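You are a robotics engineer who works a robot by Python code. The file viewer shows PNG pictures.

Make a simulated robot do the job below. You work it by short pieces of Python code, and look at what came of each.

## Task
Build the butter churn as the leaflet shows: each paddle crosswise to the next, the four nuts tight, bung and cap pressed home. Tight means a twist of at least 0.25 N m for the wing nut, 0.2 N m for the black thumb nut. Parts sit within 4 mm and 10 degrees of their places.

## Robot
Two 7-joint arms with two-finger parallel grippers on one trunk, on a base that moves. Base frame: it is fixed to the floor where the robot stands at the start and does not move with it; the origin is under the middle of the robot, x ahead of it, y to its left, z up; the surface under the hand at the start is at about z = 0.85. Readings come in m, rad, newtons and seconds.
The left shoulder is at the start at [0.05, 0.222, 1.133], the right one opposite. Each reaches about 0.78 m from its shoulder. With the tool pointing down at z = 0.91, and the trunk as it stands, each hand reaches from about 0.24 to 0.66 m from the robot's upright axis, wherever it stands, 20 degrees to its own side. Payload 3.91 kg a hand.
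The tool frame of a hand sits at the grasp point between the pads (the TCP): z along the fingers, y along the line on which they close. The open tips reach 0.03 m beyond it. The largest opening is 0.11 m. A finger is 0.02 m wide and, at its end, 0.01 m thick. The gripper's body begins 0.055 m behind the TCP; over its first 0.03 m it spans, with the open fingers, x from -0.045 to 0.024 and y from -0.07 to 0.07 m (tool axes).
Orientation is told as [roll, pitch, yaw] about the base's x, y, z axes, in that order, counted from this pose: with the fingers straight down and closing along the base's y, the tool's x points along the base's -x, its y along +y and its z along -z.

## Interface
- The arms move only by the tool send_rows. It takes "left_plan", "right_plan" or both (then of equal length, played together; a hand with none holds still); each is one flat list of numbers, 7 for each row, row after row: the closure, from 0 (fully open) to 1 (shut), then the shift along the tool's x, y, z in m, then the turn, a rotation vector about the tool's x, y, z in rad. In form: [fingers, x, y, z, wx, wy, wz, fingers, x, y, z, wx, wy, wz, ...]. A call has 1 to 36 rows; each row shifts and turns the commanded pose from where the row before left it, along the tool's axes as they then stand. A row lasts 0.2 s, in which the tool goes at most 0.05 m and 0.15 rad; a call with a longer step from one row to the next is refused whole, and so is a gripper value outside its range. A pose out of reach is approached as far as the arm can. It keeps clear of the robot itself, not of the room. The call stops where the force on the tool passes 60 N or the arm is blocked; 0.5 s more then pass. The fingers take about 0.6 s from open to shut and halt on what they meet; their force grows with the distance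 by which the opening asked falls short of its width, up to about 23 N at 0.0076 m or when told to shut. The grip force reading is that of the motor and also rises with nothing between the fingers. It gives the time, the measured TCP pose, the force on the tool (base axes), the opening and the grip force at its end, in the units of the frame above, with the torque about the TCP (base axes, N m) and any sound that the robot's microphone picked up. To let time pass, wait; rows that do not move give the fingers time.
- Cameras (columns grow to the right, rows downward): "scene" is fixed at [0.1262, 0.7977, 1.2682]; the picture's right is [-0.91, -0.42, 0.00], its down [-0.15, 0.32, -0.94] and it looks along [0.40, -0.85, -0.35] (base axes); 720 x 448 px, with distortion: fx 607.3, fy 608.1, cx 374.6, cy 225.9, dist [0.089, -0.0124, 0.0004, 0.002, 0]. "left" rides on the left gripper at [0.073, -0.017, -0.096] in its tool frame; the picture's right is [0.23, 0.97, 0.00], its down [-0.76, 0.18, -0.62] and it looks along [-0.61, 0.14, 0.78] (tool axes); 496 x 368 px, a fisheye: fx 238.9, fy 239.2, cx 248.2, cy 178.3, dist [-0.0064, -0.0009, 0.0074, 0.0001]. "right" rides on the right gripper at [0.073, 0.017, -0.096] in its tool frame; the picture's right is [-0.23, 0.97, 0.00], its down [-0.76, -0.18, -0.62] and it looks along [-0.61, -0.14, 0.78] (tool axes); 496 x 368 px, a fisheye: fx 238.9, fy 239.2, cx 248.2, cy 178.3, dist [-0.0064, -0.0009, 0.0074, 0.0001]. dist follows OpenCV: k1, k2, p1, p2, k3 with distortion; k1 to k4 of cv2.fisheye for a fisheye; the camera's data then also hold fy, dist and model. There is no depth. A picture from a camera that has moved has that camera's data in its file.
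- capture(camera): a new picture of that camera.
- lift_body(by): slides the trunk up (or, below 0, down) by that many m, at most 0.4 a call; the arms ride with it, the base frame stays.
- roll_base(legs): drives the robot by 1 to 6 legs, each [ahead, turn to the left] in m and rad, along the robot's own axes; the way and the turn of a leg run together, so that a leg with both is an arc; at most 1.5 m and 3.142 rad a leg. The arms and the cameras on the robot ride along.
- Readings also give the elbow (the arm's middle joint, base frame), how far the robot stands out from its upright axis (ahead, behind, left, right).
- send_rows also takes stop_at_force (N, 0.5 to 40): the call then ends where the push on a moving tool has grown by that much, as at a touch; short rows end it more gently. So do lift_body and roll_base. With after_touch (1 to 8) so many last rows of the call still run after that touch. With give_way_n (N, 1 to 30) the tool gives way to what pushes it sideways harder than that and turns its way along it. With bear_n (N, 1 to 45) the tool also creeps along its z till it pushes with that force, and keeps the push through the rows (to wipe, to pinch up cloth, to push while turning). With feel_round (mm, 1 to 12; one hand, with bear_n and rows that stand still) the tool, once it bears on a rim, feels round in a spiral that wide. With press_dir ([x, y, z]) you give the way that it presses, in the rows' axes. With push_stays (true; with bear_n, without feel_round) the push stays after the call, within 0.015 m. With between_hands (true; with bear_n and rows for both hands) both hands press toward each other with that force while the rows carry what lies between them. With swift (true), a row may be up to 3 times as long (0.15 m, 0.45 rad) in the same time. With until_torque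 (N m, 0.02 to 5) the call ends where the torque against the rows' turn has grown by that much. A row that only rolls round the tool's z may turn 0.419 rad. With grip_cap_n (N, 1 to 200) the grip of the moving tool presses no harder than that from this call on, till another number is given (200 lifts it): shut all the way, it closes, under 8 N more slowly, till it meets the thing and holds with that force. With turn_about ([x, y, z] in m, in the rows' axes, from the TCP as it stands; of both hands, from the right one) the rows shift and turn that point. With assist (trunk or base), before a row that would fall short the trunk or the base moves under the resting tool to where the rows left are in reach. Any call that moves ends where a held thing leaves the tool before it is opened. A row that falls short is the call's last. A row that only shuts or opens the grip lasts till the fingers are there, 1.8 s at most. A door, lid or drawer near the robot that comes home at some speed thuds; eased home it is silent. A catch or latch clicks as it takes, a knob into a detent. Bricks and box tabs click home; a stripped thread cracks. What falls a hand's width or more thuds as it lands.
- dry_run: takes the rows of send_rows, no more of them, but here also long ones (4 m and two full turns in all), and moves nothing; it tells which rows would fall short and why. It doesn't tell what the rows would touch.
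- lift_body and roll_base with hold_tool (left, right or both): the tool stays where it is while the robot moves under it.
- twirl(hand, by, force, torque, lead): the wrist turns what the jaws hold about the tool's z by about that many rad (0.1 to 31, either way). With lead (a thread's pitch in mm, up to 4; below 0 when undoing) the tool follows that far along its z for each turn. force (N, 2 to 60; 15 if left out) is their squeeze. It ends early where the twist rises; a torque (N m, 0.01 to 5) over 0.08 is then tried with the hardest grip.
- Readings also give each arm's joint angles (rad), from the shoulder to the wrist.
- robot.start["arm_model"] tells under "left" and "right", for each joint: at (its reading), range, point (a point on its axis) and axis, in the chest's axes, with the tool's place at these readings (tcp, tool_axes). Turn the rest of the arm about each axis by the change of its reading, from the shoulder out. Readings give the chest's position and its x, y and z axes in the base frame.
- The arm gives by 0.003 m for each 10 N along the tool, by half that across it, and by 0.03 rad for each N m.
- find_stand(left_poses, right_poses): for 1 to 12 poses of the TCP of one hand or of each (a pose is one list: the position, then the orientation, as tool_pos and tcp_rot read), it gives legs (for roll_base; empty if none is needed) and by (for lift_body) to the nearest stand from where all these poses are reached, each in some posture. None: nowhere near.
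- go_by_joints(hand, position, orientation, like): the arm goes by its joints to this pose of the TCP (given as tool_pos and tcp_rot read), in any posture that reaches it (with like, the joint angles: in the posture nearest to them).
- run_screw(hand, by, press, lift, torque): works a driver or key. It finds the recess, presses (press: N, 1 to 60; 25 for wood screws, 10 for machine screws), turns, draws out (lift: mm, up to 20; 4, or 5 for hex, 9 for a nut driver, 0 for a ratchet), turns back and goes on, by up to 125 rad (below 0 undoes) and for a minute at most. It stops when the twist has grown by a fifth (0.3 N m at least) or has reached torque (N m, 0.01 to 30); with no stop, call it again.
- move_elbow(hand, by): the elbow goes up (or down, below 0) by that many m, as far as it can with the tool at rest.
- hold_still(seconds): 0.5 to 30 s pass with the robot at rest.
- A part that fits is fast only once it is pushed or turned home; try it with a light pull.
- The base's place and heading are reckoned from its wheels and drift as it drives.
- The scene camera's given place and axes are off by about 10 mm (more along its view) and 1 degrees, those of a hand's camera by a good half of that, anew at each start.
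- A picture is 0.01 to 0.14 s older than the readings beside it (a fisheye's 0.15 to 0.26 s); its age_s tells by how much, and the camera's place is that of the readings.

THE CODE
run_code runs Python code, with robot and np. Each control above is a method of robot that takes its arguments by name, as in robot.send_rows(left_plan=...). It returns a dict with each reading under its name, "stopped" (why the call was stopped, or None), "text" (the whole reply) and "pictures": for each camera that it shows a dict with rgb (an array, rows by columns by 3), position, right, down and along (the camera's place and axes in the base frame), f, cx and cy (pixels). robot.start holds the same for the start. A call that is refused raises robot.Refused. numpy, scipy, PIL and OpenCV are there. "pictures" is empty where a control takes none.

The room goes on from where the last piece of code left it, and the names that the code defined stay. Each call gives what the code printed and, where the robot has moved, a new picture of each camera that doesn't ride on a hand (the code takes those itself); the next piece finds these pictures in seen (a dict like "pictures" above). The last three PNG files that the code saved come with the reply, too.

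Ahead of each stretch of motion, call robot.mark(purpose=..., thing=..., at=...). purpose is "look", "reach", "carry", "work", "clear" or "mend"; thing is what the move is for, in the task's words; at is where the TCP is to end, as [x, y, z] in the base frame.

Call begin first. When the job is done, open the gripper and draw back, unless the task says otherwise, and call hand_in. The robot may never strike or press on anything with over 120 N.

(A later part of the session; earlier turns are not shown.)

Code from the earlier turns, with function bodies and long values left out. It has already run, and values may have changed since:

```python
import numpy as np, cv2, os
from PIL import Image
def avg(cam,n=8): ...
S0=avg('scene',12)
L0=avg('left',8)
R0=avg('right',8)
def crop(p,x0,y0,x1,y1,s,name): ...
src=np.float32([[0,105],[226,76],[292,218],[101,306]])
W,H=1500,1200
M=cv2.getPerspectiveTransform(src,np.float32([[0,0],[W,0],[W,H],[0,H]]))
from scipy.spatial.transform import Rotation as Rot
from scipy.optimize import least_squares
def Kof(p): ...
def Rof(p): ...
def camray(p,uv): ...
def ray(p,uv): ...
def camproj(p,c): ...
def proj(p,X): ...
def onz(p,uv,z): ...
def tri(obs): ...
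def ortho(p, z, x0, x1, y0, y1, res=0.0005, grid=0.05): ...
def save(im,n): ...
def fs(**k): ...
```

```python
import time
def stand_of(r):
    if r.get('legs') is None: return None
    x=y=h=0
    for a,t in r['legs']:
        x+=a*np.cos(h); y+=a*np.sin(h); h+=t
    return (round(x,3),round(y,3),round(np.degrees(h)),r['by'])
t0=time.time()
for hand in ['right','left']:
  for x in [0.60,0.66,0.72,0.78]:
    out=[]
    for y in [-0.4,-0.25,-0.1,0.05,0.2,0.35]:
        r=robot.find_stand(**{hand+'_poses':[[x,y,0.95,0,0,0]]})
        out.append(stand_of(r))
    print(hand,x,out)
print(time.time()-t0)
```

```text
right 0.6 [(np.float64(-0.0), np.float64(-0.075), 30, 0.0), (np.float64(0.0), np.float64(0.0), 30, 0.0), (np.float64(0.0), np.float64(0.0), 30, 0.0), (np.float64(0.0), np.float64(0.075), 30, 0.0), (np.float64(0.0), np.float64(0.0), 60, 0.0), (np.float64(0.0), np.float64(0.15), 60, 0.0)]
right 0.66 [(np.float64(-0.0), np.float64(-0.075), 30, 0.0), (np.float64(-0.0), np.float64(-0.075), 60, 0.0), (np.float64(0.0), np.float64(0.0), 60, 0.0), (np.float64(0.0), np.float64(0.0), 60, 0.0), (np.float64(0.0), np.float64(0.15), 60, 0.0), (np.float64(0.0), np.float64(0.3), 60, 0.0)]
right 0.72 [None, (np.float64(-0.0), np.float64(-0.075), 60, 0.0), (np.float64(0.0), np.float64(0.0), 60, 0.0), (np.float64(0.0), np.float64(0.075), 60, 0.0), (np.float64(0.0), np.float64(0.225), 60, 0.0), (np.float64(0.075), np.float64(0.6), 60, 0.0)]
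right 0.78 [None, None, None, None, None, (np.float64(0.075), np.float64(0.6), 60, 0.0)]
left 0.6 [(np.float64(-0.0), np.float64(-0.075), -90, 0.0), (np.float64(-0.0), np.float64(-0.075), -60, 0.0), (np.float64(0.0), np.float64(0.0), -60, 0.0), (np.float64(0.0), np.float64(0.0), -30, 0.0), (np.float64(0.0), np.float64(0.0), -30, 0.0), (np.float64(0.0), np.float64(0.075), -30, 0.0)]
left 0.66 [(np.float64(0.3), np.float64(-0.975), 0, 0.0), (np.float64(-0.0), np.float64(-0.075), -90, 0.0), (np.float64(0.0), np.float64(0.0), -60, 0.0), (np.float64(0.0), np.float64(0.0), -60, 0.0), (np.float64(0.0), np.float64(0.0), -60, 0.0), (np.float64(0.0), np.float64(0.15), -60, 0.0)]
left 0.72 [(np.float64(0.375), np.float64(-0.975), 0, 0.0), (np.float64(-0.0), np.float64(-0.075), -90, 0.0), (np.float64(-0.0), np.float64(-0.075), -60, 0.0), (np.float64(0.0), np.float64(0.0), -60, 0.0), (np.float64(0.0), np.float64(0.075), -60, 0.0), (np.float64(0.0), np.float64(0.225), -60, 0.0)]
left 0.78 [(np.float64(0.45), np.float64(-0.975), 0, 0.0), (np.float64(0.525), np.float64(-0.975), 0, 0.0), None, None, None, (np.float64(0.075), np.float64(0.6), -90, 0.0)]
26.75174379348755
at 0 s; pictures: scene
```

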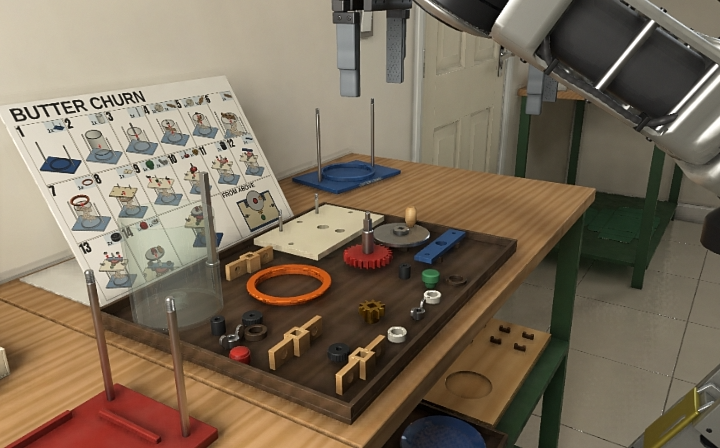

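```python
def h2(u,v): return ((u+0.5)/2-0.5,(v+0.5)/2-0.5)
F={
'br_c':dict(s=(881,486),l=(239,86),r=(591,269)),
'br_l':dict(s=(853,509),l=(289,95),r=(651,266)),
'br_r':dict(s=(907,466),l=(191,80),r=(530,276)),
'pinion':dict(s=(744,609),l=(509,132),r=(839,238)),
'wA':dict(s=(794,662),l=(552,86),r=(857,188)),
'wB':dict(s=(864,588),l=(422,53),r=(761,193)),
'bung':dict(s=(861,546),l=(371,67),r=(726,220)),
'bs1':dict(s=(809,534),l=(347,116)),
'crank':dict(s=(801,456),l=(217,167),r=(585,351)),
'axle':dict(s=(735,425),l=(297,213)),
'pad1':dict(s=(724,708),l=(646,124),r=(926,197)),
'pad2':dict(s=(594,665),l=(605,214),r=(907,275)),
'pad3':dict(s=(501,511),l=(398,343)),
'tn1':dict(s=(677,697),l=(618,155),r=(905,226)),
'tn2':dict(s=(505,630),l=(552,279),r=(868,334)),
'bs2':dict(s=(435,636),l=(574,309),r=(882,351)),
'cap':dict(s=(479,703),l=(632,263),r=(916,299)),
'lid_r':dict(s=(702,424),l=(186,271)),
'lid_b':dict(s=(680,461),l=(257,259)),
'lid_l':dict(s=(581,487),l=(333,307)),
'rodLtop':dict(s=(635,217),l=(47,434)),
'rodLbot':dict(s=(640,361),l=(106,357)),
'b_nl':dict(s=(673,382),l=(118,322)),
'b_nr':dict(s=(801,342),l=(16,267)),
'b_fl':dict(s=(584,357),l=(120,391)),
'tabcorner':dict(s=(1190,376),r=(88,232)),
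'traycorner_nr':dict(s=(1033,479),r=(473,163)),
'brown1':dict(s=(912,556),l=(346,31),r=(686,186)),
'brown2':dict(s=(512,660),l=(575,263),r=(881,318)),
'wn1':dict(s=(836,621),l=(484,64),r=(809,188)),
'wn2':dict(s=(461,676),l=(597,284),r=(893,325)),
'collar':dict(s=(426,526),l=(434,374)),
'studR':dict(s=(633,388),l=(201,333)),
}
def adj(p,d):
    q=dict(p); R=Rot.from_rotvec(d[3:6]).as_matrix()@Rof(p)
    q['position']=p['position']+d[:3]; q['right'],q['down'],q['along']=R.T; return q
C0=dict(s=S0,l=L0,r=R0); names=list(F)
X0=np.array([tri([(C0[c],h2(*uv)) for c,uv in F[n].items()])[0] for n in names])
def res(x):
    cs={c:adj(C0[c],x[6*i:6*i+6]) for i,c in enumerate('slr')}; X=x[18:].reshape(-1,3); o=[]
    for n,P in zip(names,X):
        for c,uv in F[n].items(): o+=list((proj(cs[c],P)[0]-h2(*uv))/0.6)
    o+=list(x[0:3]/0.008)+list(x[3:6]/0.012)+list(x[6:9]/0.004)+list(x[9:12]/0.007)+list(x[12:15]/0.004)+list(x[15:18]/0.007)
    return np.array(o)
sol=least_squares(res,np.r_[np.zeros(18),X0.ravel()],loss='soft_l1')
print(sol.x[:18].reshape(3,6)); print(np.sqrt(np.mean(sol.fun**2)))
P0={n:P for n,P in zip(names,sol.x[18:].reshape(-1,3))}
for n in names: print(n,P0[n])
C1={c:adj(C0[c],sol.x[6*i:6*i+6]) for i,c in enumerate('slr')}
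```

```text
[[ 0.0047  0.0042 -0.0146  0.0078 -0.0067  0.0065]
 [-0.002  -0.0027  0.002   0.0035  0.0039  0.0002]
 [ 0.0008  0.0014 -0.     -0.0022  0.0001  0.0006]]
0.5358386630291003
br_c [ 0.4393 -0.0999  0.8634]
br_l [ 0.445  -0.0466  0.8634]
br_r [ 0.4346 -0.1536  0.8636]
pinion [0.446  0.1535 0.8688]
wA [0.3983 0.1804 0.855 ]
wB [0.3937 0.0657 0.8551]
bung [0.4111 0.0255 0.8668]
bs1 [0.4593 0.0101 0.8615]
crank [ 0.5197 -0.1167  0.8724]
axle [ 0.5284 -0.0043  0.9361]
pad1 [0.4047 0.2675 0.8707]
pad2 [0.4972 0.2591 0.8717]
pad3 [0.69   0.0895 0.8718]
tn1 [0.4423 0.2547 0.8607]
tn2 [0.5822 0.2327 0.8626]
bs2 [0.6118 0.2649 0.8674]
cap [0.5458 0.3079 0.8602]
lid_r [ 0.6471 -0.171   0.8666]
lid_b [ 0.6186 -0.0751  0.8668]
lid_l [0.6636 0.0138 0.8676]
rodLtop [ 0.8224 -0.3588  1.0215]
rodLbot [ 0.8299 -0.3671  0.8547]
b_nl [ 0.7606 -0.3212  0.8509]
b_nr [ 0.6987 -0.536   0.8485]
b_fl [ 0.9064 -0.3678  0.85  ]
tabcorner [ 0.2556 -0.6187  0.8351]
traycorner_nr [ 0.3285 -0.1768  0.8595]
brown1 [ 0.3815 -0.0058  0.8511]
brown2 [0.5632 0.2524 0.8557]
wn1 [0.3937 0.1194 0.8551]
wn2 [0.5805 0.2816 0.8558]
collar [0.7262 0.135  0.8709]
studR [ 0.7002 -0.1356  0.9062]
at 0 s; pictures: none, as the robot has not moved
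```

```python
AM=robot.start['arm_model']
def rv(a,t):
    a=np.asarray(a,float); a=a/np.linalg.norm(a); K=np.array([[0,-a[2],a[1]],[a[2],0,-a[0]],[-a[1],a[0],0]])
    return np.eye(3)+np.sin(t)*K+(1-np.cos(t))*K@K
def fk(hand,q):
    m=AM[hand]; R=np.eye(3); t=np.zeros(3); pts=[]; axs=[]
    for i in range(7):
        p=np.array(m['point'][i]); a=np.array(m['axis'][i])
        pts.append(R@p+t); axs.append(R@a/np.linalg.norm(a))
        Ri=rv(a,q[i]-m['at'][i]); t=t+R@(p-Ri@p); R=R@Ri
    return R@np.array(m['tcp'])+t, R@np.array(m['tool_axes']).T, np.array(pts), np.array(axs)
RD=np.diag([-1.,1,-1])
def Rrpy(r): return Rot.from_euler('xyz',r).as_matrix()@RD
def rpy(R): return Rot.from_matrix(R@RD).as_euler('xyz')
def Rz(a): return rv([0,0,1],a)
def ik(hand,q,P,R,stand,it=60,k0=0.1):
    x,y,h,cz=stand; Pc=Rz(-h)@(np.array(P)-[x,y,cz]); Rc=Rz(-h)@R
    rng=np.array(AM[hand]['range']); q=np.array(q,float); mid=rng.mean(1); half=(rng[:,1]-rng[:,0])/2
    for _ in range(it):
        p,Rr,pts,axs=fk(hand,q); e=np.r_[Pc-p,0.3*Rot.from_matrix(Rc@Rr.T).as_rotvec()]
        J=np.r_[np.cross(axs,p-pts).T,0.3*axs.T]
        Ji=J.T@np.linalg.inv(J@J.T+1e-4*np.eye(6))
        g=-((q-mid)/half)**5
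        dq=Ji@e+(np.eye(7)-Ji@J)@g*k0
        dq*=min(1,0.2/np.abs(dq).max()); q=np.clip(q+dq,rng[:,0],rng[:,1])
    p,Rr,pts,axs=fk(hand,q)
    return q,np.linalg.norm(Pc-p),Rz(h)@pts[3]+[x,y,cz]
def study(hand,stand,pts):
    q=np.array(AM[hand]['at']); p,R,_,_=fk(hand,q); P=Rz(stand[2])@p+[stand[0],stand[1],stand[3]]; R=Rz(stand[2])@R
    for n,Pt,r in pts:
        Rt=Rrpy(r); w=Rot.from_matrix(Rt@R.T).as_rotvec()
        for s in np.linspace(0,1,12)[1:]:
            q,e,el=ik(hand,q,P+(np.array(Pt)-P)*s,Rot.from_rotvec(w*s).as_matrix()@R,stand,it=8)
        q,e,el=ik(hand,q,Pt,Rt,stand,it=40); P=np.array(Pt); R=Rt
        print(f'{n:8s} err {e:.3f} q',np.round(q,2),'elbow',np.round(el,2))
A=[0.54,-0.33]
tour=[('basewall',[0.742,-0.434,0.885],[0,-0.3,-0.3]),('asm low',A+[0.885],[0,0,0]),('asm hi',A+[1.16],[0,0,0]),('jar',[0.64,0.22,1.0],[0,0,0]),('jarhi',[0.64,0.22,1.1],[0,0,0]),('shaft',[0.726,0.135,1.03],[0,0,0]),('shafthi',[0.726,0.135,1.08],[0,0,0]),('asm top',A+[1.22],[0,0,0]),('pad1',[0.405,0.267,0.875],[0,0,0]),('wB',[0.394,0.066,0.875],[0,0,0]),('bridge',[0.44,-0.1,0.88],[0,0,0]),('cap',[0.546,0.308,0.875],[0,0,0]),('asm',A+[1.05],[0,0,0])]
for h in [50,57]:
    print('right',h); study('right',(0,0,np.radians(h),1.133),tour)
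A=[0.45,-0.32]
tour2=[('asm low',A+[0.885],[0,0,0]),('asm hi',A+[1.16],[0,0,0])]+tour[3:7]+[('asm top',A+[1.22],[0,0,0])]+tour[8:12]+[('asm',A+[1.05],[0,0,0])]
print('left'); study('left',(0,0,np.radians(-45),1.133),tour2)
```

```text
right 50
basewall err 0.001 q [ 1.23  1.61 -1.9   0.42 -0.91  1.03 -3.  ] elbow [ 0.43 -0.29  1.12]
asm low  err 0.000 q [ 1.2   2.26 -1.7   1.73 -1.39  1.14 -2.85] elbow [ 0.28 -0.39  1.19]
asm hi   err 0.000 q [ 0.98  2.36 -0.83  1.48 -1.17  1.88 -2.93] elbow [ 0.27 -0.37  1.26]
jar      err 0.010 q [-1.15  2.57  0.77  0.87 -0.93  1.4  -2.15] elbow [ 0.47 -0.02  1.22]
jarhi    err 0.036 q [-1.08  2.57  0.92  0.68 -1.    1.67 -2.2 ] elbow [ 0.47 -0.02  1.24]
shaft    err 0.032 q [-1.15  2.57  0.6   0.42 -0.75  1.56 -2.57] elbow [ 0.47 -0.02  1.22]
shafthi  err 0.027 q [-1.15  2.57  0.67  0.3  -0.82  1.7  -2.6 ] elbow [ 0.47 -0.02  1.22]
asm top  err 0.000 q [ 0.81  2.37 -0.66  1.29 -1.12  1.98 -3.  ] elbow [ 0.28 -0.35  1.29]
pad1     err 0.055 q [-1.15  2.57  0.84  1.66 -1.25  1.   -1.27] elbow [ 0.47 -0.02  1.23]
wB       err 0.000 q [-0.8   2.23  0.35  2.34 -1.61  0.87 -1.11] elbow [ 0.47 -0.14  1.25]
bridge   err 0.000 q [ 0.32  2.12 -0.97  2.41 -1.62  0.8  -1.76] elbow [ 0.38 -0.3   1.27]
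cap      err 0.000 q [ 1.44  0.45 -1.57  0.93 -1.63  1.46 -1.79] elbow [0.46 0.03 1.1 ]
asm      err 0.000 q [ 1.21  2.35 -1.19  1.68 -1.3   1.66 -2.87] elbow [ 0.26 -0.39  1.21]
right 57
basewall err 0.001 q [ 2.13  1.8  -2.1   0.3  -1.57  1.17 -3.  ] elbow [ 0.44 -0.27  1.1 ]
asm low  err 0.000 q [ 1.27  2.43 -1.78  1.7  -1.38  1.14 -2.94] elbow [ 0.28 -0.36  1.19]
asm hi   err 0.000 q [ 1.11  2.48 -0.94  1.45 -1.23  1.92 -3.  ] elbow [ 0.27 -0.35  1.24]
jar      err 0.000 q [-0.98  2.41  0.58  1.07 -0.91  1.33 -2.11] elbow [ 0.48 -0.02  1.25]
jarhi    err 0.000 q [-0.89  2.46  0.67  0.91 -0.91  1.59 -2.15] elbow [ 0.47 -0.01  1.27]
shaft    err 0.000 q [-1.01  2.34  0.5   0.72 -0.84  1.48 -2.47] elbow [ 0.49 -0.03  1.23]
shafthi  err 0.000 q [-0.98  2.39  0.54  0.59 -0.85  1.62 -2.51] elbow [ 0.48 -0.02  1.24]
asm top  err 0.005 q [ 0.95  2.47 -0.78  1.26 -1.18  2.01 -3.  ] elbow [ 0.28 -0.33  1.28]
pad1     err 0.000 q [ 1.36  0.8  -1.52  1.77 -1.74  1.5  -1.17] elbow [ 0.5  -0.01  1.09]
wB       err 0.000 q [ 1.15  1.48 -1.45  2.43 -1.82  1.41 -1.18] elbow [ 0.48 -0.2   1.12]
bridge   err 0.000 q [ 0.73  2.22 -1.4   2.45 -1.67  0.86 -1.84] elbow [ 0.36 -0.3   1.26]
cap      err 0.000 q [ 1.42  0.69 -1.54  1.14 -1.65  1.46 -1.7 ] elbow [0.49 0.03 1.1 ]
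asm      err 0.000 q [ 1.31  2.5  -1.26  1.66 -1.35  1.7  -2.94] elbow [ 0.26 -0.37  1.2 ]
left
asm low  err 0.000 q [ 1.54  0.3  -1.73  1.14 -1.52  1.4  -1.52] elbow [ 0.45 -0.04  1.12]
asm hi   err 0.000 q [ 2.07  0.14 -1.8   0.79 -1.11  1.81 -1.71] elbow [ 0.39 -0.05  1.27]
jar      err 0.000 q [ 1.46  1.72 -1.29  1.47 -1.57  1.74 -2.6 ] elbow [0.39 0.35 1.14]
jarhi    err 0.015 q [ 0.8   1.6  -0.27  1.34 -1.68  2.01 -2.63] elbow [0.41 0.32 1.15]
shaft    err 0.000 q [ 1.82  1.26 -1.6   0.94 -1.63  1.79 -2.68] elbow [0.46 0.24 1.16]
shafthi  err 0.000 q [ 2.03  1.19 -1.76  0.84 -1.61  1.86 -2.72] elbow [0.47 0.23 1.19]
asm top  err 0.000 q [ 2.13 -0.03 -1.79  0.41 -1.13  1.99 -1.88] elbow [ 0.35 -0.08  1.29]
pad1     err 0.000 q [ 0.92  2.4  -1.68  2.34 -1.59  0.85 -2.44] elbow [0.23 0.39 1.26]
wB       err 0.000 q [ 0.6   1.73 -1.    2.51 -1.82  1.24 -1.49] elbow [0.4  0.34 1.16]
bridge   err 0.000 q [ 1.3   1.05 -1.48  2.05 -1.75  1.51 -1.36] elbow [0.48 0.19 1.09]
cap      err 0.000 q [ 1.02  2.09 -1.56  1.75 -1.37  1.07 -2.74] elbow [0.3  0.39 1.2 ]
asm      err 0.000 q [ 1.87  0.27 -1.73  1.08 -1.29  1.64 -1.56] elbow [ 0.43 -0.03  1.21]
at 0 s; pictures: none, as the robot has not moved
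```

```python
from scipy.spatial.transform import Slerp
from scipy.ndimage import gaussian_filter1d
ST={'r':robot.start}; LOG=[]
def upd(r):
    if 'right_tool_pos' in r: ST['r']=r
    return r
def meas(hand='right'):
    r=ST['r']; return np.array(r[hand+'_tool_pos'],float),Rrpy(r[hand+'_tcp_rot'])
CMD={h:meas(h) for h in ['left','right']}; GRIP={'left':0.,'right':0.}
def g_of(w): return float(np.clip(1-w/0.11,0,1))
def Ryaw(deg): return Rrpy([0,0,np.radians(deg)])
def path(wps,hand='right',v=0.2,w=0.6,blend=0.03,ramp=0.45,start=None):
    """wps: (pos,R or None,opening or None). Gives poses every 0.2 s on a rounded, eased path."""
    P,R=start if start is not None else CMD[hand]; g=GRIP[hand]
    Ps=[P];Rs=[R];gs=[g];T=[0]
    for wp in wps:
        p=np.array(wp[0],float); r=wp[1] if len(wp)>1 and wp[1] is not None else Rs[-1]
        gg=g_of(wp[2]) if len(wp)>2 and wp[2] is not None else gs[-1]
        vv=wp[3] if len(wp)>3 else v
        a=Rot.from_matrix(r@Rs[-1].T).magnitude()
        T.append(T[-1]+max(np.linalg.norm(p-Ps[-1])/vv,a/w,abs(gg-gs[-1])*0.5,1e-3)); Ps.append(p);Rs.append(r);gs.append(gg)
    dt=0.01; pad=ramp*0.75
    n=max(1,int(np.ceil((T[-1]+2*pad)/0.2-0.3)))
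    t=np.arange(-pad,T[-1]+pad+dt,dt); tc=np.clip(t,0,T[-1])
    Pd=np.stack([np.interp(tc,T,np.array(Ps)[:,i]) for i in range(3)],1); gd=np.interp(tc,T,gs)
    Q=Slerp(T,Rot.from_matrix(np.array(Rs)))(tc).as_quat()
    for i in range(1,len(Q)):
        if Q[i]@Q[i-1]<0: Q[i]*=-1
    k=np.hanning(int(2*pad/dt)|1); k/=k.sum(); m=len(k)//2
    sm=lambda A: np.stack([np.convolve(np.r_[[A[0,i]]*m,A[:,i],[A[-1,i]]*m],k,'valid') for i in range(A.shape[1])],1)
    Pd=sm(Pd); Q=sm(Q)
    idx=np.round(np.linspace(0,len(t)-1,n+1)).astype(int)[1:]
    out=[(Pd[i],Rot.from_quat(Q[i]).as_matrix(),gd[i]) for i in idx]
    out[-1]=(Ps[-1],Rs[-1],gs[-1]); return out
def rows_of(poses,start):
    P,R=start; rows=[]
    for p,r,g in poses:
        rows+=[float(g)]+list(map(float,R.T@(p-P)))+list(map(float,Rot.from_matrix(R.T@r).as_rotvec())); P,R=p,r
    return rows
def brief(r,hand='right'):
    print('t',r.get('t'),'stop',r.get('stopped'),'pos',r[hand+'_tool_pos'],'rpy',np.round(np.degrees(r[hand+'_tcp_rot']),1),'F',r[hand+'_force'],'T',r[hand+'_wrist_torque'],'w',r[hand+'_grip_width'],'gf',r[hand+'_grasp_force'],'q',np.round(r[hand+'_joint angles'],2),'elb',r[hand+'_elbow'],'chest z',r['chest position'][2])
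    known=('t:','left_','right_','trunk travel','robot x','stands out','chest ','at ')
    ex=[l for l in r['text'].split('\n') if l.strip() and not l.startswith(known)]
    if ex: print('   ',' | '.join(ex))
def dry(wps,hand='right',**k):
    ps=path(wps,hand,**k); r=robot.dry_run(**{hand+'_plan':rows_of(ps[:36],CMD[hand])}); print(len(ps),'rows;',r['text']); return r
def send(poses,hand='right',**opt):
    for i in range(0,len(poses),36):
        ch=poses[i:i+36]
        r=upd(robot.send_rows(**{hand+'_plan':rows_of(ch,CMD[hand])},**opt))
        GRIP[hand]=float(ch[-1][2])
        if r['stopped'] or 'bear_n' in opt or 'give_way_n' in opt: CMD[hand]=meas(hand)
        else: CMD[hand]=(ch[-1][0],ch[-1][1])
        if r['stopped']: break
    brief(r,hand)
    Pm,Rm=meas(hand); print('    meas-cmd mm',np.round((Pm-CMD[hand][0])*1e3,1),'deg',np.round(np.degrees(Rot.from_matrix(Rm@CMD[hand][1].T).as_rotvec()),2))
    return r
def move(wps,hand='right',opt={},**k): return send(path(wps,hand,**k),hand,**opt)
def snap(name,cam='right',n=4):
    p=avg(cam,n); p['tcp']=meas(cam) if cam!='scene' else None; p['w']=ST['r'].get(cam+'_grip_width'); p['cmd']=CMD.get(cam)
    PIC[name]=p; return p
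PIC={}
R0['tcp']=meas('right'); R0['w']=0.11; PIC['R0']=R0
Rl=Ryaw(-115)
r=dry([([0.55,-0.33,1.09],Rl,0.06)])
print(r.keys())
```

```text
20 rows; every row is in reach
dict_keys(['stopped', 'text', 'every row is in reach', 'pictures'])
at 0 s; pictures: scene
```

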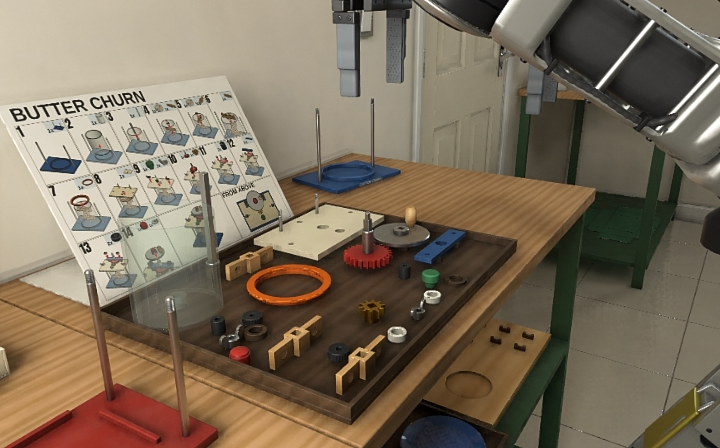

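```python
robot.mark(purpose='reach',thing='blue base',at=[0.765,-0.435,0.885])
r=move([([0.55,-0.33,1.09],Rl,0.06)])
p=snap('A1')
r=upd(robot.roll_base(legs=[[0.0,0.96]],hold_tool='right')); print(r['text'])
CMD['right']=meas('right'); CMD['left']=meas('left')
p=snap('A2')
def big(p,name,s=2.5): save(cv2.resize(p['rgb'],None,fx=s,fy=s,interpolation=cv2.INTER_CUBIC),name)
big(PIC['A1'],'a.png');big(PIC['A2'],'b.png')
for n in ['R0','A1','A2']:
    p=PIC[n]; P,R=p['tcp']; print(n,R.T@(p['position']-P),np.degrees(Rot.from_matrix(R.T@Rof(p)).as_rotvec()))
```

```text
t 4.8 stop None pos [0.5486, -0.3307, 1.09] rpy [  -0.2    0.2 -115. ] F [0.5, 0.1, 0.8] T [0.01, 0.01, -0.01] w 0.0602 gf 0.0 q [ 1.92  0.7  -1.7   1.01 -1.4   1.79 -0.82] elb [0.2772, -0.398, 1.2125] chest z 1.1346
    right joints allow a turn about the tool's z of: [3.84, -2.094]
    meas-cmd mm [-1.4 -0.7  0. ] deg [0.25 0.14 0.01]
t: 8.8
left_tool_pos: [0.3546, 0.3037, 1.1868]
left_tcp_rot: [-0.001, -0.001, 0.402]
left_force: [0.0, 0.2, 0.4]
left_wrist_torque: [-0.05, 0.0, 0.02]
left_grip_width: 0.1101
left_grasp_force: 0.0
left_joint angles: [2.159, 0.524, -1.628, 1.422, -1.089, 1.871, -2.182]
left_elbow: [0.1139, 0.4327, 1.2845]
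right_tool_pos: [0.5545, -0.3243, 1.0901]
right_tcp_rot: [-0.001, 0.003, -1.988]
right_force: [-0.2, 0.0, 0.0]
right_wrist_torque: [-0.03, 0.0, 0.02]
right_grip_width: 0.0602
right_grasp_force: 0.1
right_joint angles: [2.053, 1.382, -1.655, 1.44, -1.531, 1.967, -0.689]
right_elbow: [0.3084, -0.4235, 1.1682]
trunk travel left (down, up): [-0.376, 0.106]
robot x, y, heading: [-0.0003, 0.0019, 0.395]
stands out: [0.492, 0.293, 0.417, 0.572]
chest position: [0.0001, 0.0004, 1.1346]
chest axes: [[0.9211, 0.3893, 0.0], [-0.3893, 0.9211, 0.0001], [0.0001, -0.0001, 1.0]]
cut short: leg 1
R0 [ 0.0737  0.0151 -0.0976] [-27.4453 -34.5239  98.665 ]
A1 [ 0.0712  0.0172 -0.0969] [-27.5251 -34.4826  98.7817]
A2 [ 0.0709  0.0152 -0.0972] [-27.4477 -34.5465  98.9035]
at 9 s; pictures: scene, a.png, b.png
```

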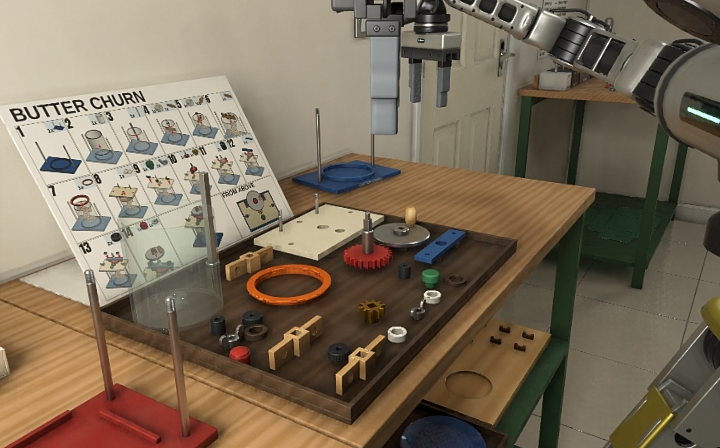

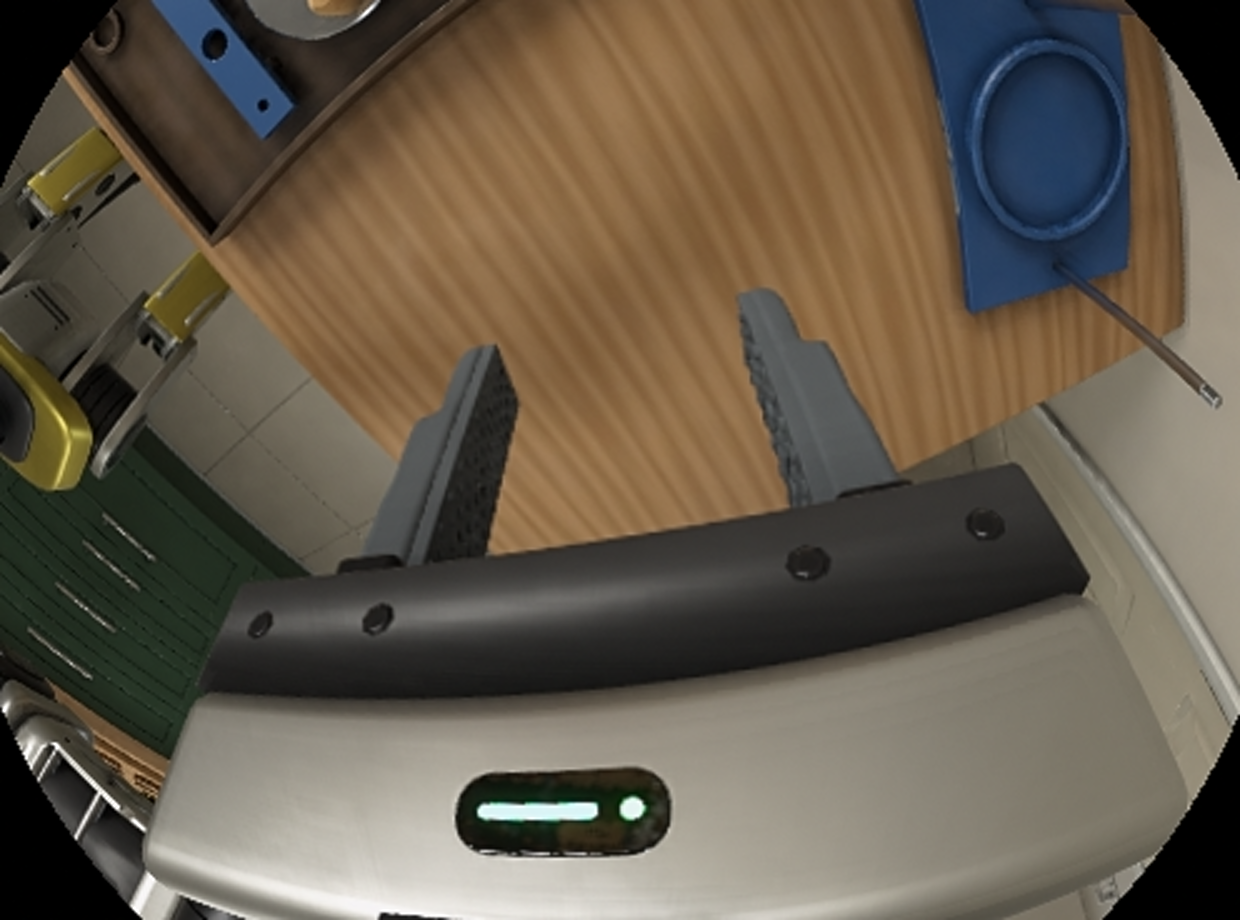

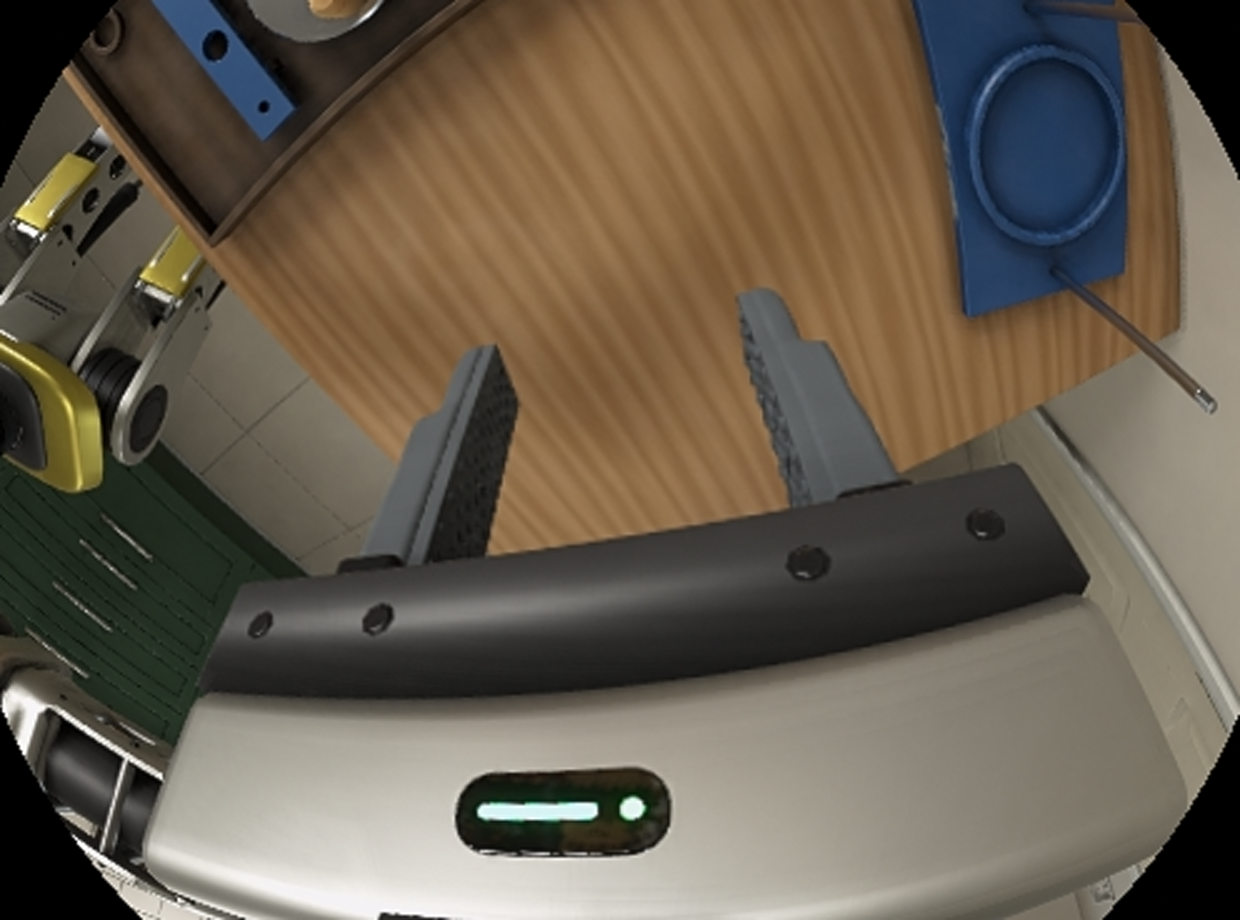

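```python
def tiltR(R,bear_deg,t_deg):
    b=np.radians(bear_deg); return rv([np.sin(b),-np.cos(b),0],np.radians(t_deg))@R
Rh=tiltR(Ryaw(-115),-25,25); print(Rh[:,2])
r=move([([0.66,-0.385,0.965],Rh,0.001)])
snap('A3')
r=upd(robot.roll_base(legs=[[0.0,0.565]],hold_tool='right')); brief(r); print(r['robot x, y, heading'])
CMD['right']=meas('right'); CMD['left']=meas('left')
p=snap('A4'); big(PIC['A4'],'a.png')
for n in ['A3','A4']:
    p=PIC[n]; P,R=p['tcp']; print(n,R.T@(p['position']-P),np.degrees(Rot.from_matrix(R.T@Rof(p)).as_rotvec()))
```

```text
[ 0.383  -0.1786 -0.9063]
t 10.8 stop None pos [0.6588, -0.3856, 0.9659] rpy [  25.     0.  -115.2] F [0.6, 0.1, -0.5] T [-0.01, 0.01, -0.01] w 0.0 gf 17.5 q [ 1.75  1.41 -1.78  1.35 -1.86  1.25 -0.74] elb [0.3079, -0.4294, 1.1441] chest z 1.1346
    right joints allow a turn about the tool's z of: [3.665, -2.269]
    meas-cmd mm [-1.2 -0.6  0.9] deg [ 0.01  0.02 -0.16]
t 16.2 stop None pos [0.665, -0.3758, 0.9667] rpy [  25.     0.2 -113.8] F [-1.0, -0.2, -0.3] T [-0.01, -0.02, 0.0] w 0.0 gf 18.0 q [ 1.84  2.31 -1.56  1.48 -1.99  1.38 -1.02] elb [0.3084, -0.3595, 1.0914] chest z 1.1375
[-0.0028, -0.0032, 0.978]
A3 [ 0.0716  0.0177 -0.0972] [-27.4725 -34.5971  98.709 ]
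A4 [ 0.072   0.0161 -0.0964] [-27.3884 -34.6738  98.7221]
at 16 s; pictures: scene, a.png
```

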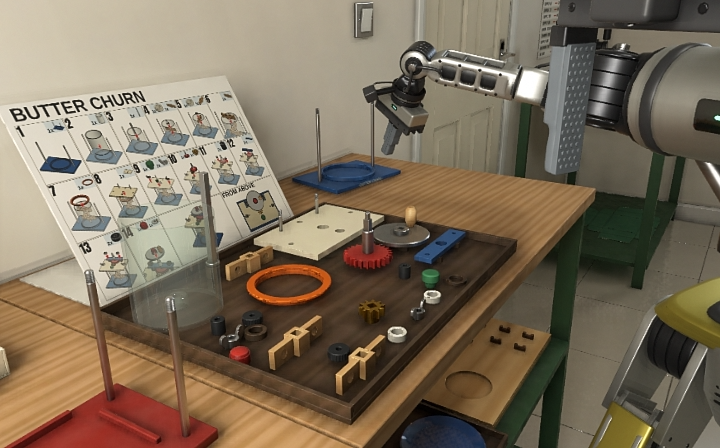

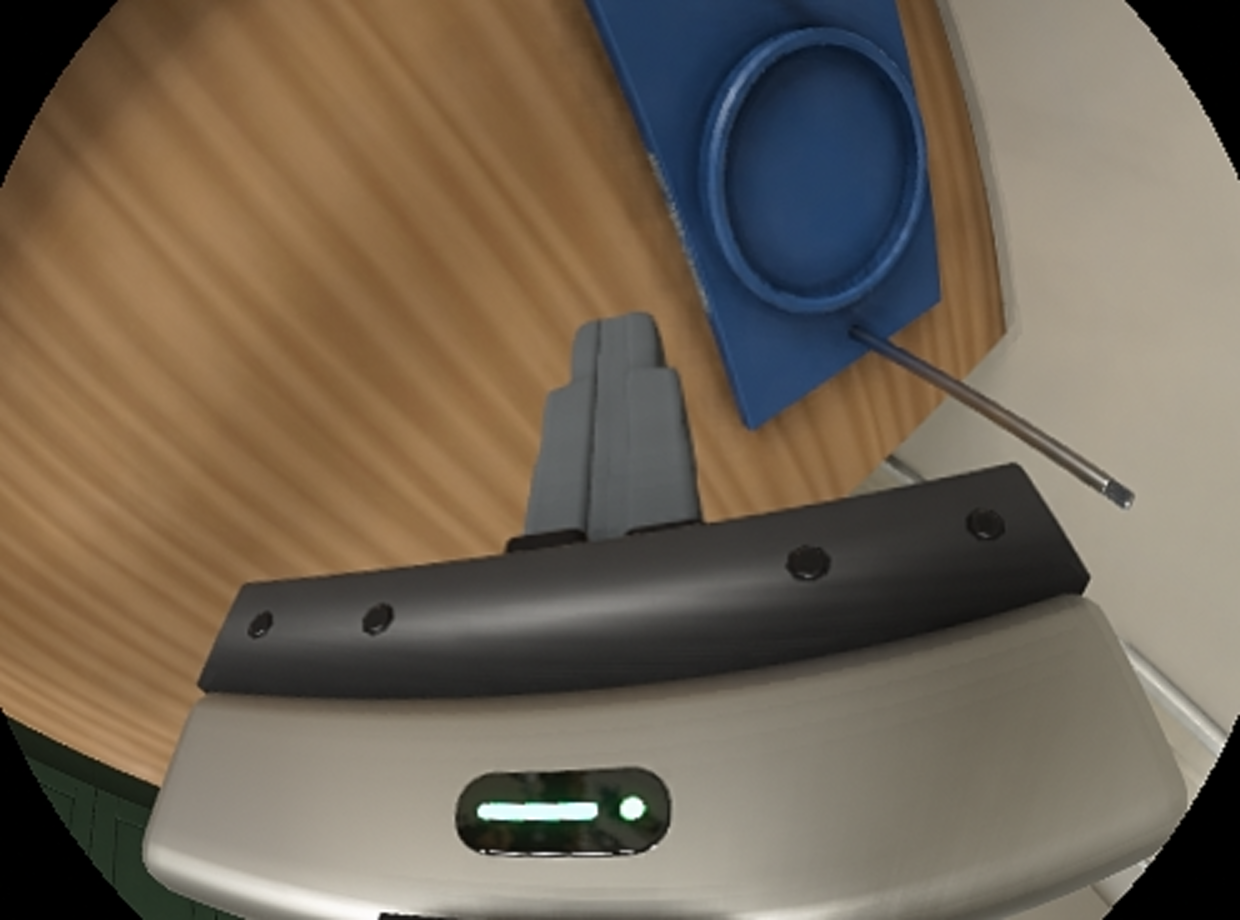

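```python
def zoom(p,u0,v0,u1,v1,s=None,marks=None,curves=None,gamma=1.0,step=10):
    im=p['rgb']; H,W=im.shape[:2]; u0,v0,u1,v1=int(u0),int(v0),int(u1),int(v1)
    if s is None: s=min(1100/(u1-u0),900/(v1-v0))
    M=np.float32([[s,0,-u0*s],[0,s,-v0*s]])   # pixel centre (u,v) -> ((u-u0)*s,(v-v0)*s)
    c=cv2.warpAffine(im,M,(int((u1-u0)*s),int((v1-v0)*s)),flags=cv2.INTER_CUBIC)
    if gamma!=1: c=(255*(c/255.)**gamma).astype(np.uint8)
    c=np.ascontiguousarray(c)
    for u in range(-(-u0//step)*step,u1,step):
        x=int(round((u-u0)*s)); cv2.line(c,(x,0),(x,7),(0,255,255),1); cv2.putText(c,str(u),(x-11,18),0,0.36,(0,255,255),1)
    for v in range(-(-v0//step)*step,v1,step):
        y=int(round((v-v0)*s)); cv2.line(c,(0,y),(7,y),(0,255,255),1); cv2.putText(c,str(v),(8,y+4),0,0.36,(0,255,255),1)
    for uv in (curves or []):
        for q in uv:
            if np.all(np.abs(q)<3000): cv2.circle(c,(int(round((q[0]-u0)*s)),int(round((q[1]-v0)*s))),1,(255,0,255),-1)
    for q in (marks if marks is not None else []):
        cv2.drawMarker(c,(int(round((q[0]-u0)*s)),int(round((q[1]-v0)*s))),(0,255,0),cv2.MARKER_CROSS,9,1)
    return c
def circ(c,r,n=48,R=None,a0=0,a1=360):
    a=np.radians(np.linspace(a0,a1,n,endpoint=False)); X=np.stack([np.cos(a)*r,np.sin(a)*r,0*a],1)
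    if R is not None: X=X@R.T
    return X+np.array(c)
def hcat(ims):
    H=max(i.shape[0] for i in ims); return np.concatenate([np.pad(i,((0,H-i.shape[0]),(0,4),(0,0))) for i in ims],1)
def vcat(ims):
    W=max(i.shape[1] for i in ims); return np.concatenate([np.pad(i,((0,4),(0,W-i.shape[1]),(0,0))) for i in ims],0)
def b25(u,v): return ((u+0.5)/2.5-0.5,(v+0.5)/2.5-0.5)
print('A4 at z .85:',onz(PIC['A4'],[b25(752,428),b25(940,298),b25(853,331)],0.85))
print('A1 at z .85:',onz(PIC['A1'],[b25(972,310),b25(1128,266),b25(1058,266)],0.85))
print('A2 at z .85:',onz(PIC['A2'],[b25(967,315),b25(1124,272),b25(1054,271)],0.85))
for a,b in [((752,428),(967,315)),((940,298),(1124,272)),((853,331),(1054,271)),((1130,501),(1213,407))]:
    print(tri([(PIC['A4'],b25(*a)),(PIC['A2'],b25(*b))]))
save(zoom(PIC['A3'],220,0,480,220),'a.png')
save(ortho(PIC['A4'],0.86,0.68,0.92,-0.6,-0.3,0.0003,0.02),'b.png')
```

```text
A4 at z .85: [[ 0.7066 -0.526   0.85  ]
 [ 0.8525 -0.5653  0.85  ]
 [ 0.7844 -0.5288  0.85  ]]
A1 at z .85: [[ 0.6933 -0.5385  0.85  ]
 [ 0.8375 -0.5828  0.85  ]
 [ 0.7717 -0.5459  0.85  ]]
A2 at z .85: [[ 0.6964 -0.5313  0.85  ]
 [ 0.8417 -0.5752  0.85  ]
 [ 0.7756 -0.5381  0.85  ]]
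(array([ 0.7101, -0.5624,  0.8134]), [array([-2.1,  0.3]), array([1.6, 0.2])])
(array([ 0.8691, -0.6002,  0.8221]), [array([-2.5,  2.7]), array([ 2.3, -1.7])])
(array([ 0.8037, -0.5751,  0.8057]), [array([-2.2,  1.2]), array([ 1.8, -0.5])])
(array([ 0.7831, -0.5383,  1.0177]), [array([-4.3,  4. ]), array([ 3.5, -2.3])])
at 16 s; pictures: a.png, b.png
```

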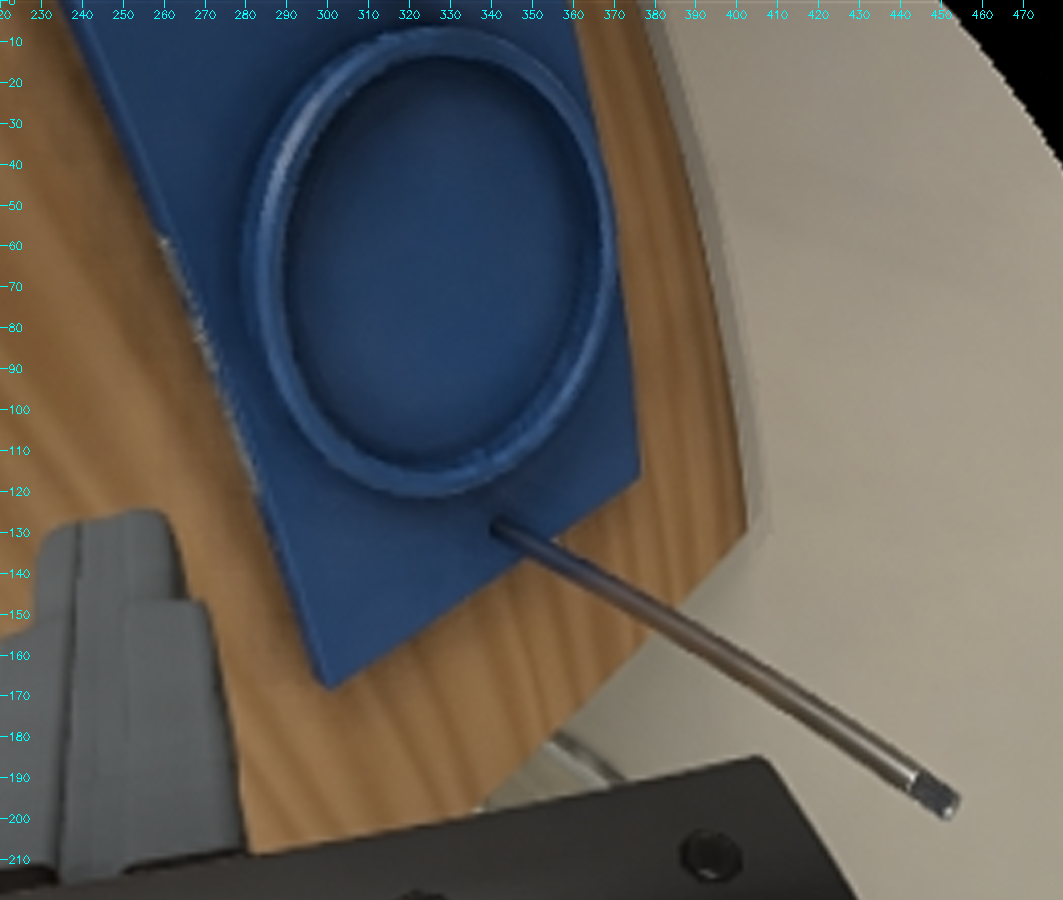

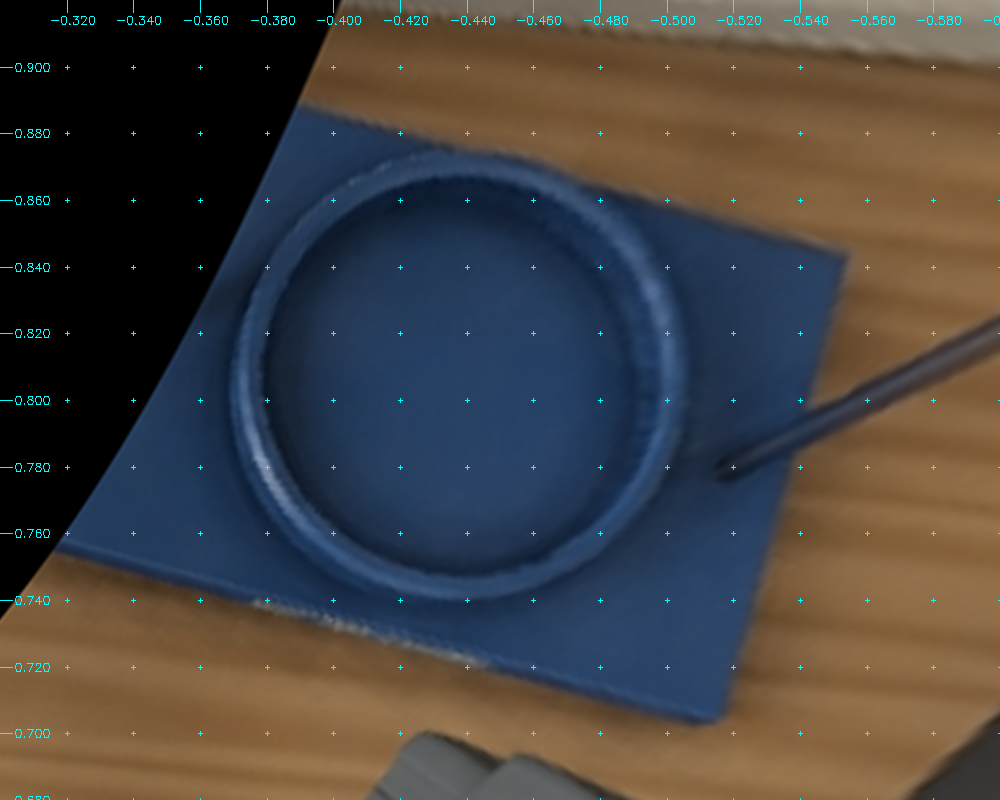

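```python
for a,b in [((300.5,168),(967,315)),((376,116.5),(1124,272)),((341.5,128.5),(1054,271)),((452,198),(1213,407))]:
    print(tri([(PIC['A3'],a),(PIC['A2'],b25(*b))]))
Cb=np.array([0.809,-0.4375]); Ct=np.array([0.585,-0.345]); dpull=(Ct-Cb)/np.linalg.norm(Ct-Cb); print(dpull,np.degrees(np.arctan2(*dpull[::-1])))
Rh=tiltR(Ryaw(-112.5),-22.5,24)
tip=np.r_[Cb+dpull*0.032,0.868]; Pin=tip-0.03*Rh[:,2]; print(Pin)
dry([(Pin+[-0.015,0.006,0.035],Rh),(Pin,Rh),(Pin-[0,0,0.02],Rh)])
```

```text
(array([ 0.6983, -0.5325,  0.8508]), [array([-1.8,  0.2]), array([1.2, 0.2])])
(array([ 0.836 , -0.5662,  0.8599]), [array([-0.6,  0.6]), array([ 0.5, -0.3])])
(array([ 0.7768, -0.5376,  0.8513]), [array([-1.1,  0.6]), array([ 0.8, -0.2])])
(array([ 0.7713, -0.5295,  1.0229]), [array([-0.6,  0.5]), array([ 0.5, -0.3])])
[-0.9243  0.3817] 157.5619969376847
[ 0.7681 -0.4206  0.8954]
8 rows; every row is in reach
at 16 s; pictures: scene
```

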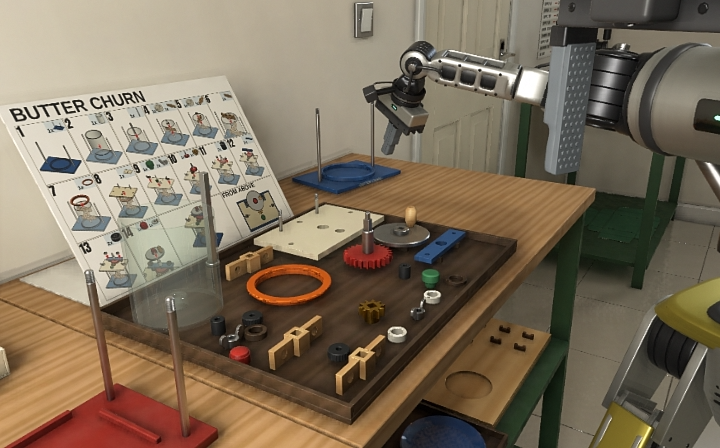

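```python
r=move([(Pin+[-0.015,0.006,0.035],Rh),(Pin,Rh)],v=0.15)
snap('A5')
def touch(d,f=3,hand='right',step=0.003,R=None,**opt):
    P,R0_=CMD[hand]; d=np.array(d,float); n=max(1,int(np.ceil(np.linalg.norm(d)/step)))
    return send([(P+d*(i+1)/n,R0_,GRIP[hand]) for i in range(n)],hand,stop_at_force=f,**opt)
r=touch([0,0,-0.024],f=3)
print(r['text'][-300:])
big(snap('A6'),'a.png')
```

```text
t 18.3 stop None pos [0.7664, -0.4202, 0.894] rpy [  24.     0.2 -113. ] F [0.6, -0.4, 0.1] T [0.02, 0.03, 0.01] w 0.0 gf 18.2 q [ 2.12  1.83 -2.05  0.5  -1.73  1.06 -1.47] elb [0.4287, -0.284, 1.0984] chest z 1.1373
    right joints allow a turn about the tool's z of: [4.538, -1.396]
    meas-cmd mm [-1.7  0.4 -1.4] deg [ 0.16 -0.07 -0.54]
t 19.2 stop stopped in row 2 (right hand): the force on the tool changed by as much as was asked; the commanded pose now lies on the row's line, as far along as the tool got pos [0.7672, -0.4198, 0.8929] rpy [  24.     0.2 -112.9] F [-0.4, -0.8, -0.3] T [-0.01, 0.02, -0.01] w 0.0 gf 18.0 q [ 2.13  1.83 -2.06  0.5  -1.72  1.06 -1.47] elb [0.4287, -0.284, 1.0984] chest z 1.1372
    right joints allow a turn about the tool's z of: [4.538, -1.396] | stopped in row 2 (right hand): the force on the tool changed by as much as was asked; the commanded pose now lies on the row's line, as far along as the tool got
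    meas-cmd mm [0. 0. 0.] deg [0. 0. 0.]
.419, 0.904]
chest position: [-0.0003, -0.0006, 1.1372]
chest axes: [[0.558, 0.8298, 0.0], [-0.8298, 0.558, -0.0001], [-0.0001, 0.0, 1.0]]
stopped in row 2 (right hand): the force on the tool changed by as much as was asked; the commanded pose now lies on the row's line, as far along as the tool got
at 19 s; pictures: scene, a.png
```

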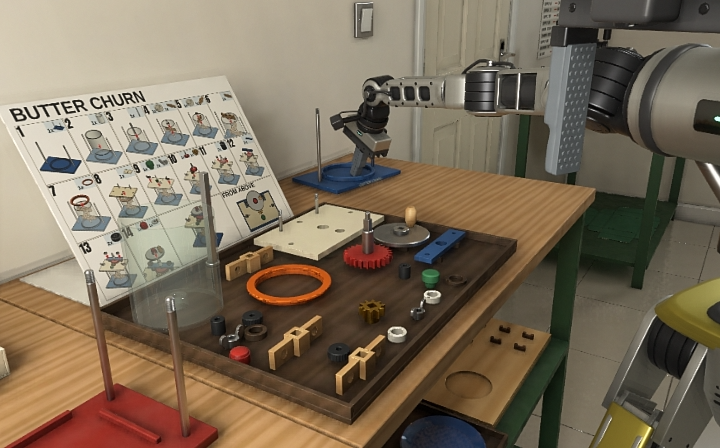

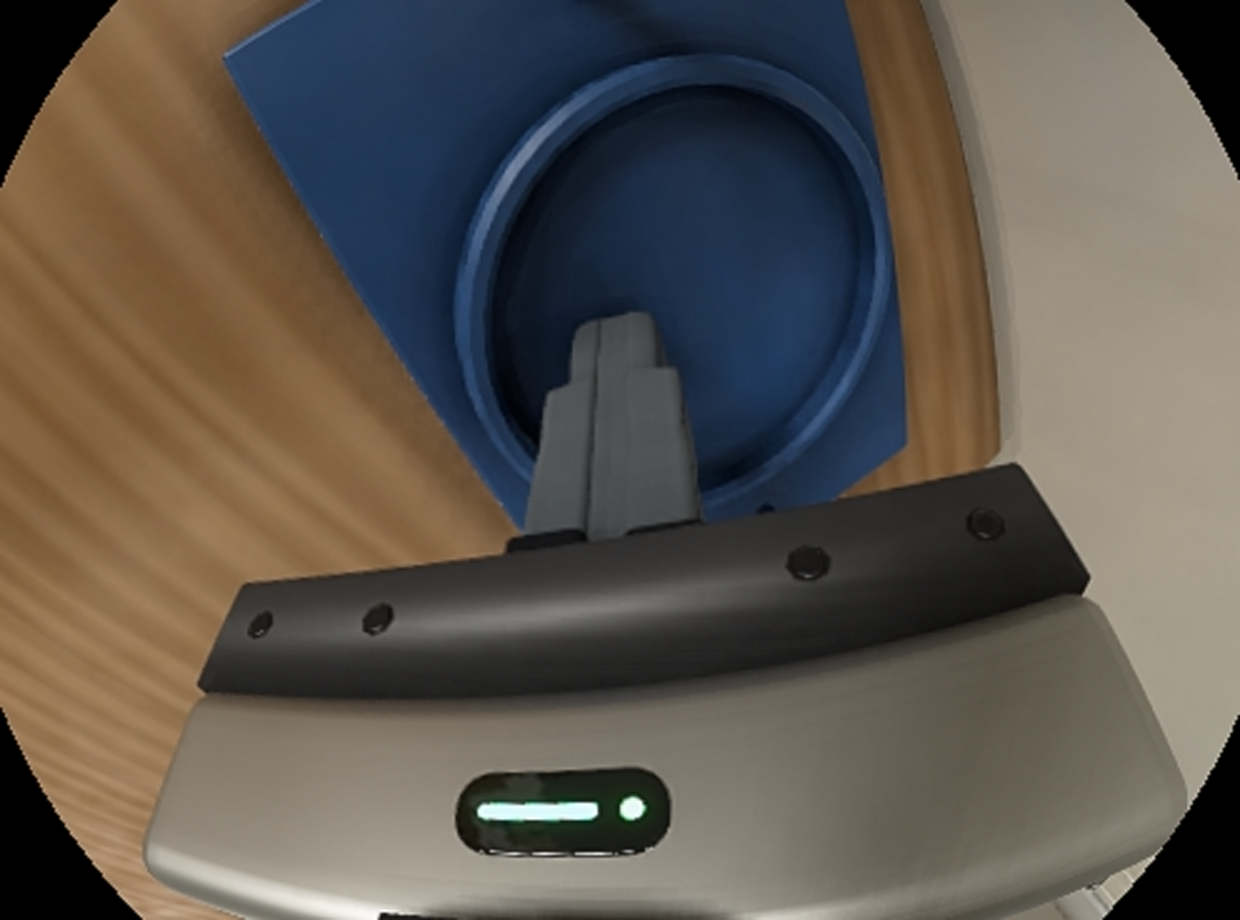

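```python
# nominal mount from the readings
rp=[PIC[n] for n in ['R0','A1','A2','A3','A4','A5','A6']]
Mt=np.mean([p['tcp'][1].T@(p['position']-p['tcp'][0]) for p in rp],0)
MR=Rot.from_matrix([p['tcp'][1].T@Rof(p) for p in rp]).mean().as_matrix()
print(Mt,MR.T)
Mt=np.array([0.0727,0.0168,-0.0963])
def toolcam(p,t=None,R=None):
    q=dict(p); q['position']=Mt if t is None else t; q['right'],q['down'],q['along']=(MR if R is None else R).T; return q
def fingermarks(w):
    return np.array([[x,s*(w/2+dy),z] for s in(-1,1) for x in(0.01,-0.01) for dy in(0,0.01) for z in (0.03,)])
ims=[]
for n,box in [('R0',(110,130,200,220)),('R0',(320,90,410,180)),('A1',(150,120,240,210)),('A1',(270,100,360,190)),('A4',(200,105,290,195))]:
    p=PIC[n]; ims.append(zoom(p,*box,s=5.5,marks=proj(toolcam(p),fingermarks(p['w'])),gamma=0.7))
save(vcat([hcat(ims[:3]),hcat(ims[3:])]),'a.png')
for a,b in [((940,298),(906,443)),((853,331),(766,512))]:
    print(tri([(PIC['A4'],b25(*a)),(PIC['A6'],b25(*b))]))
```

```text
[ 0.0721  0.0169 -0.0971] [[-0.2272  0.9739 -0.0003]
 [-0.7611 -0.1777 -0.6239]
 [-0.6076 -0.1415  0.7815]]
(array([ 0.8485, -0.5593,  0.8552]), [array([0.3, 0.1]), array([-0.3, -0.1])])
(array([ 0.7829, -0.5257,  0.8537]), [array([0.4, 0.2]), array([-0.6, -0.3])])
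at 19 s; pictures: a.png
```

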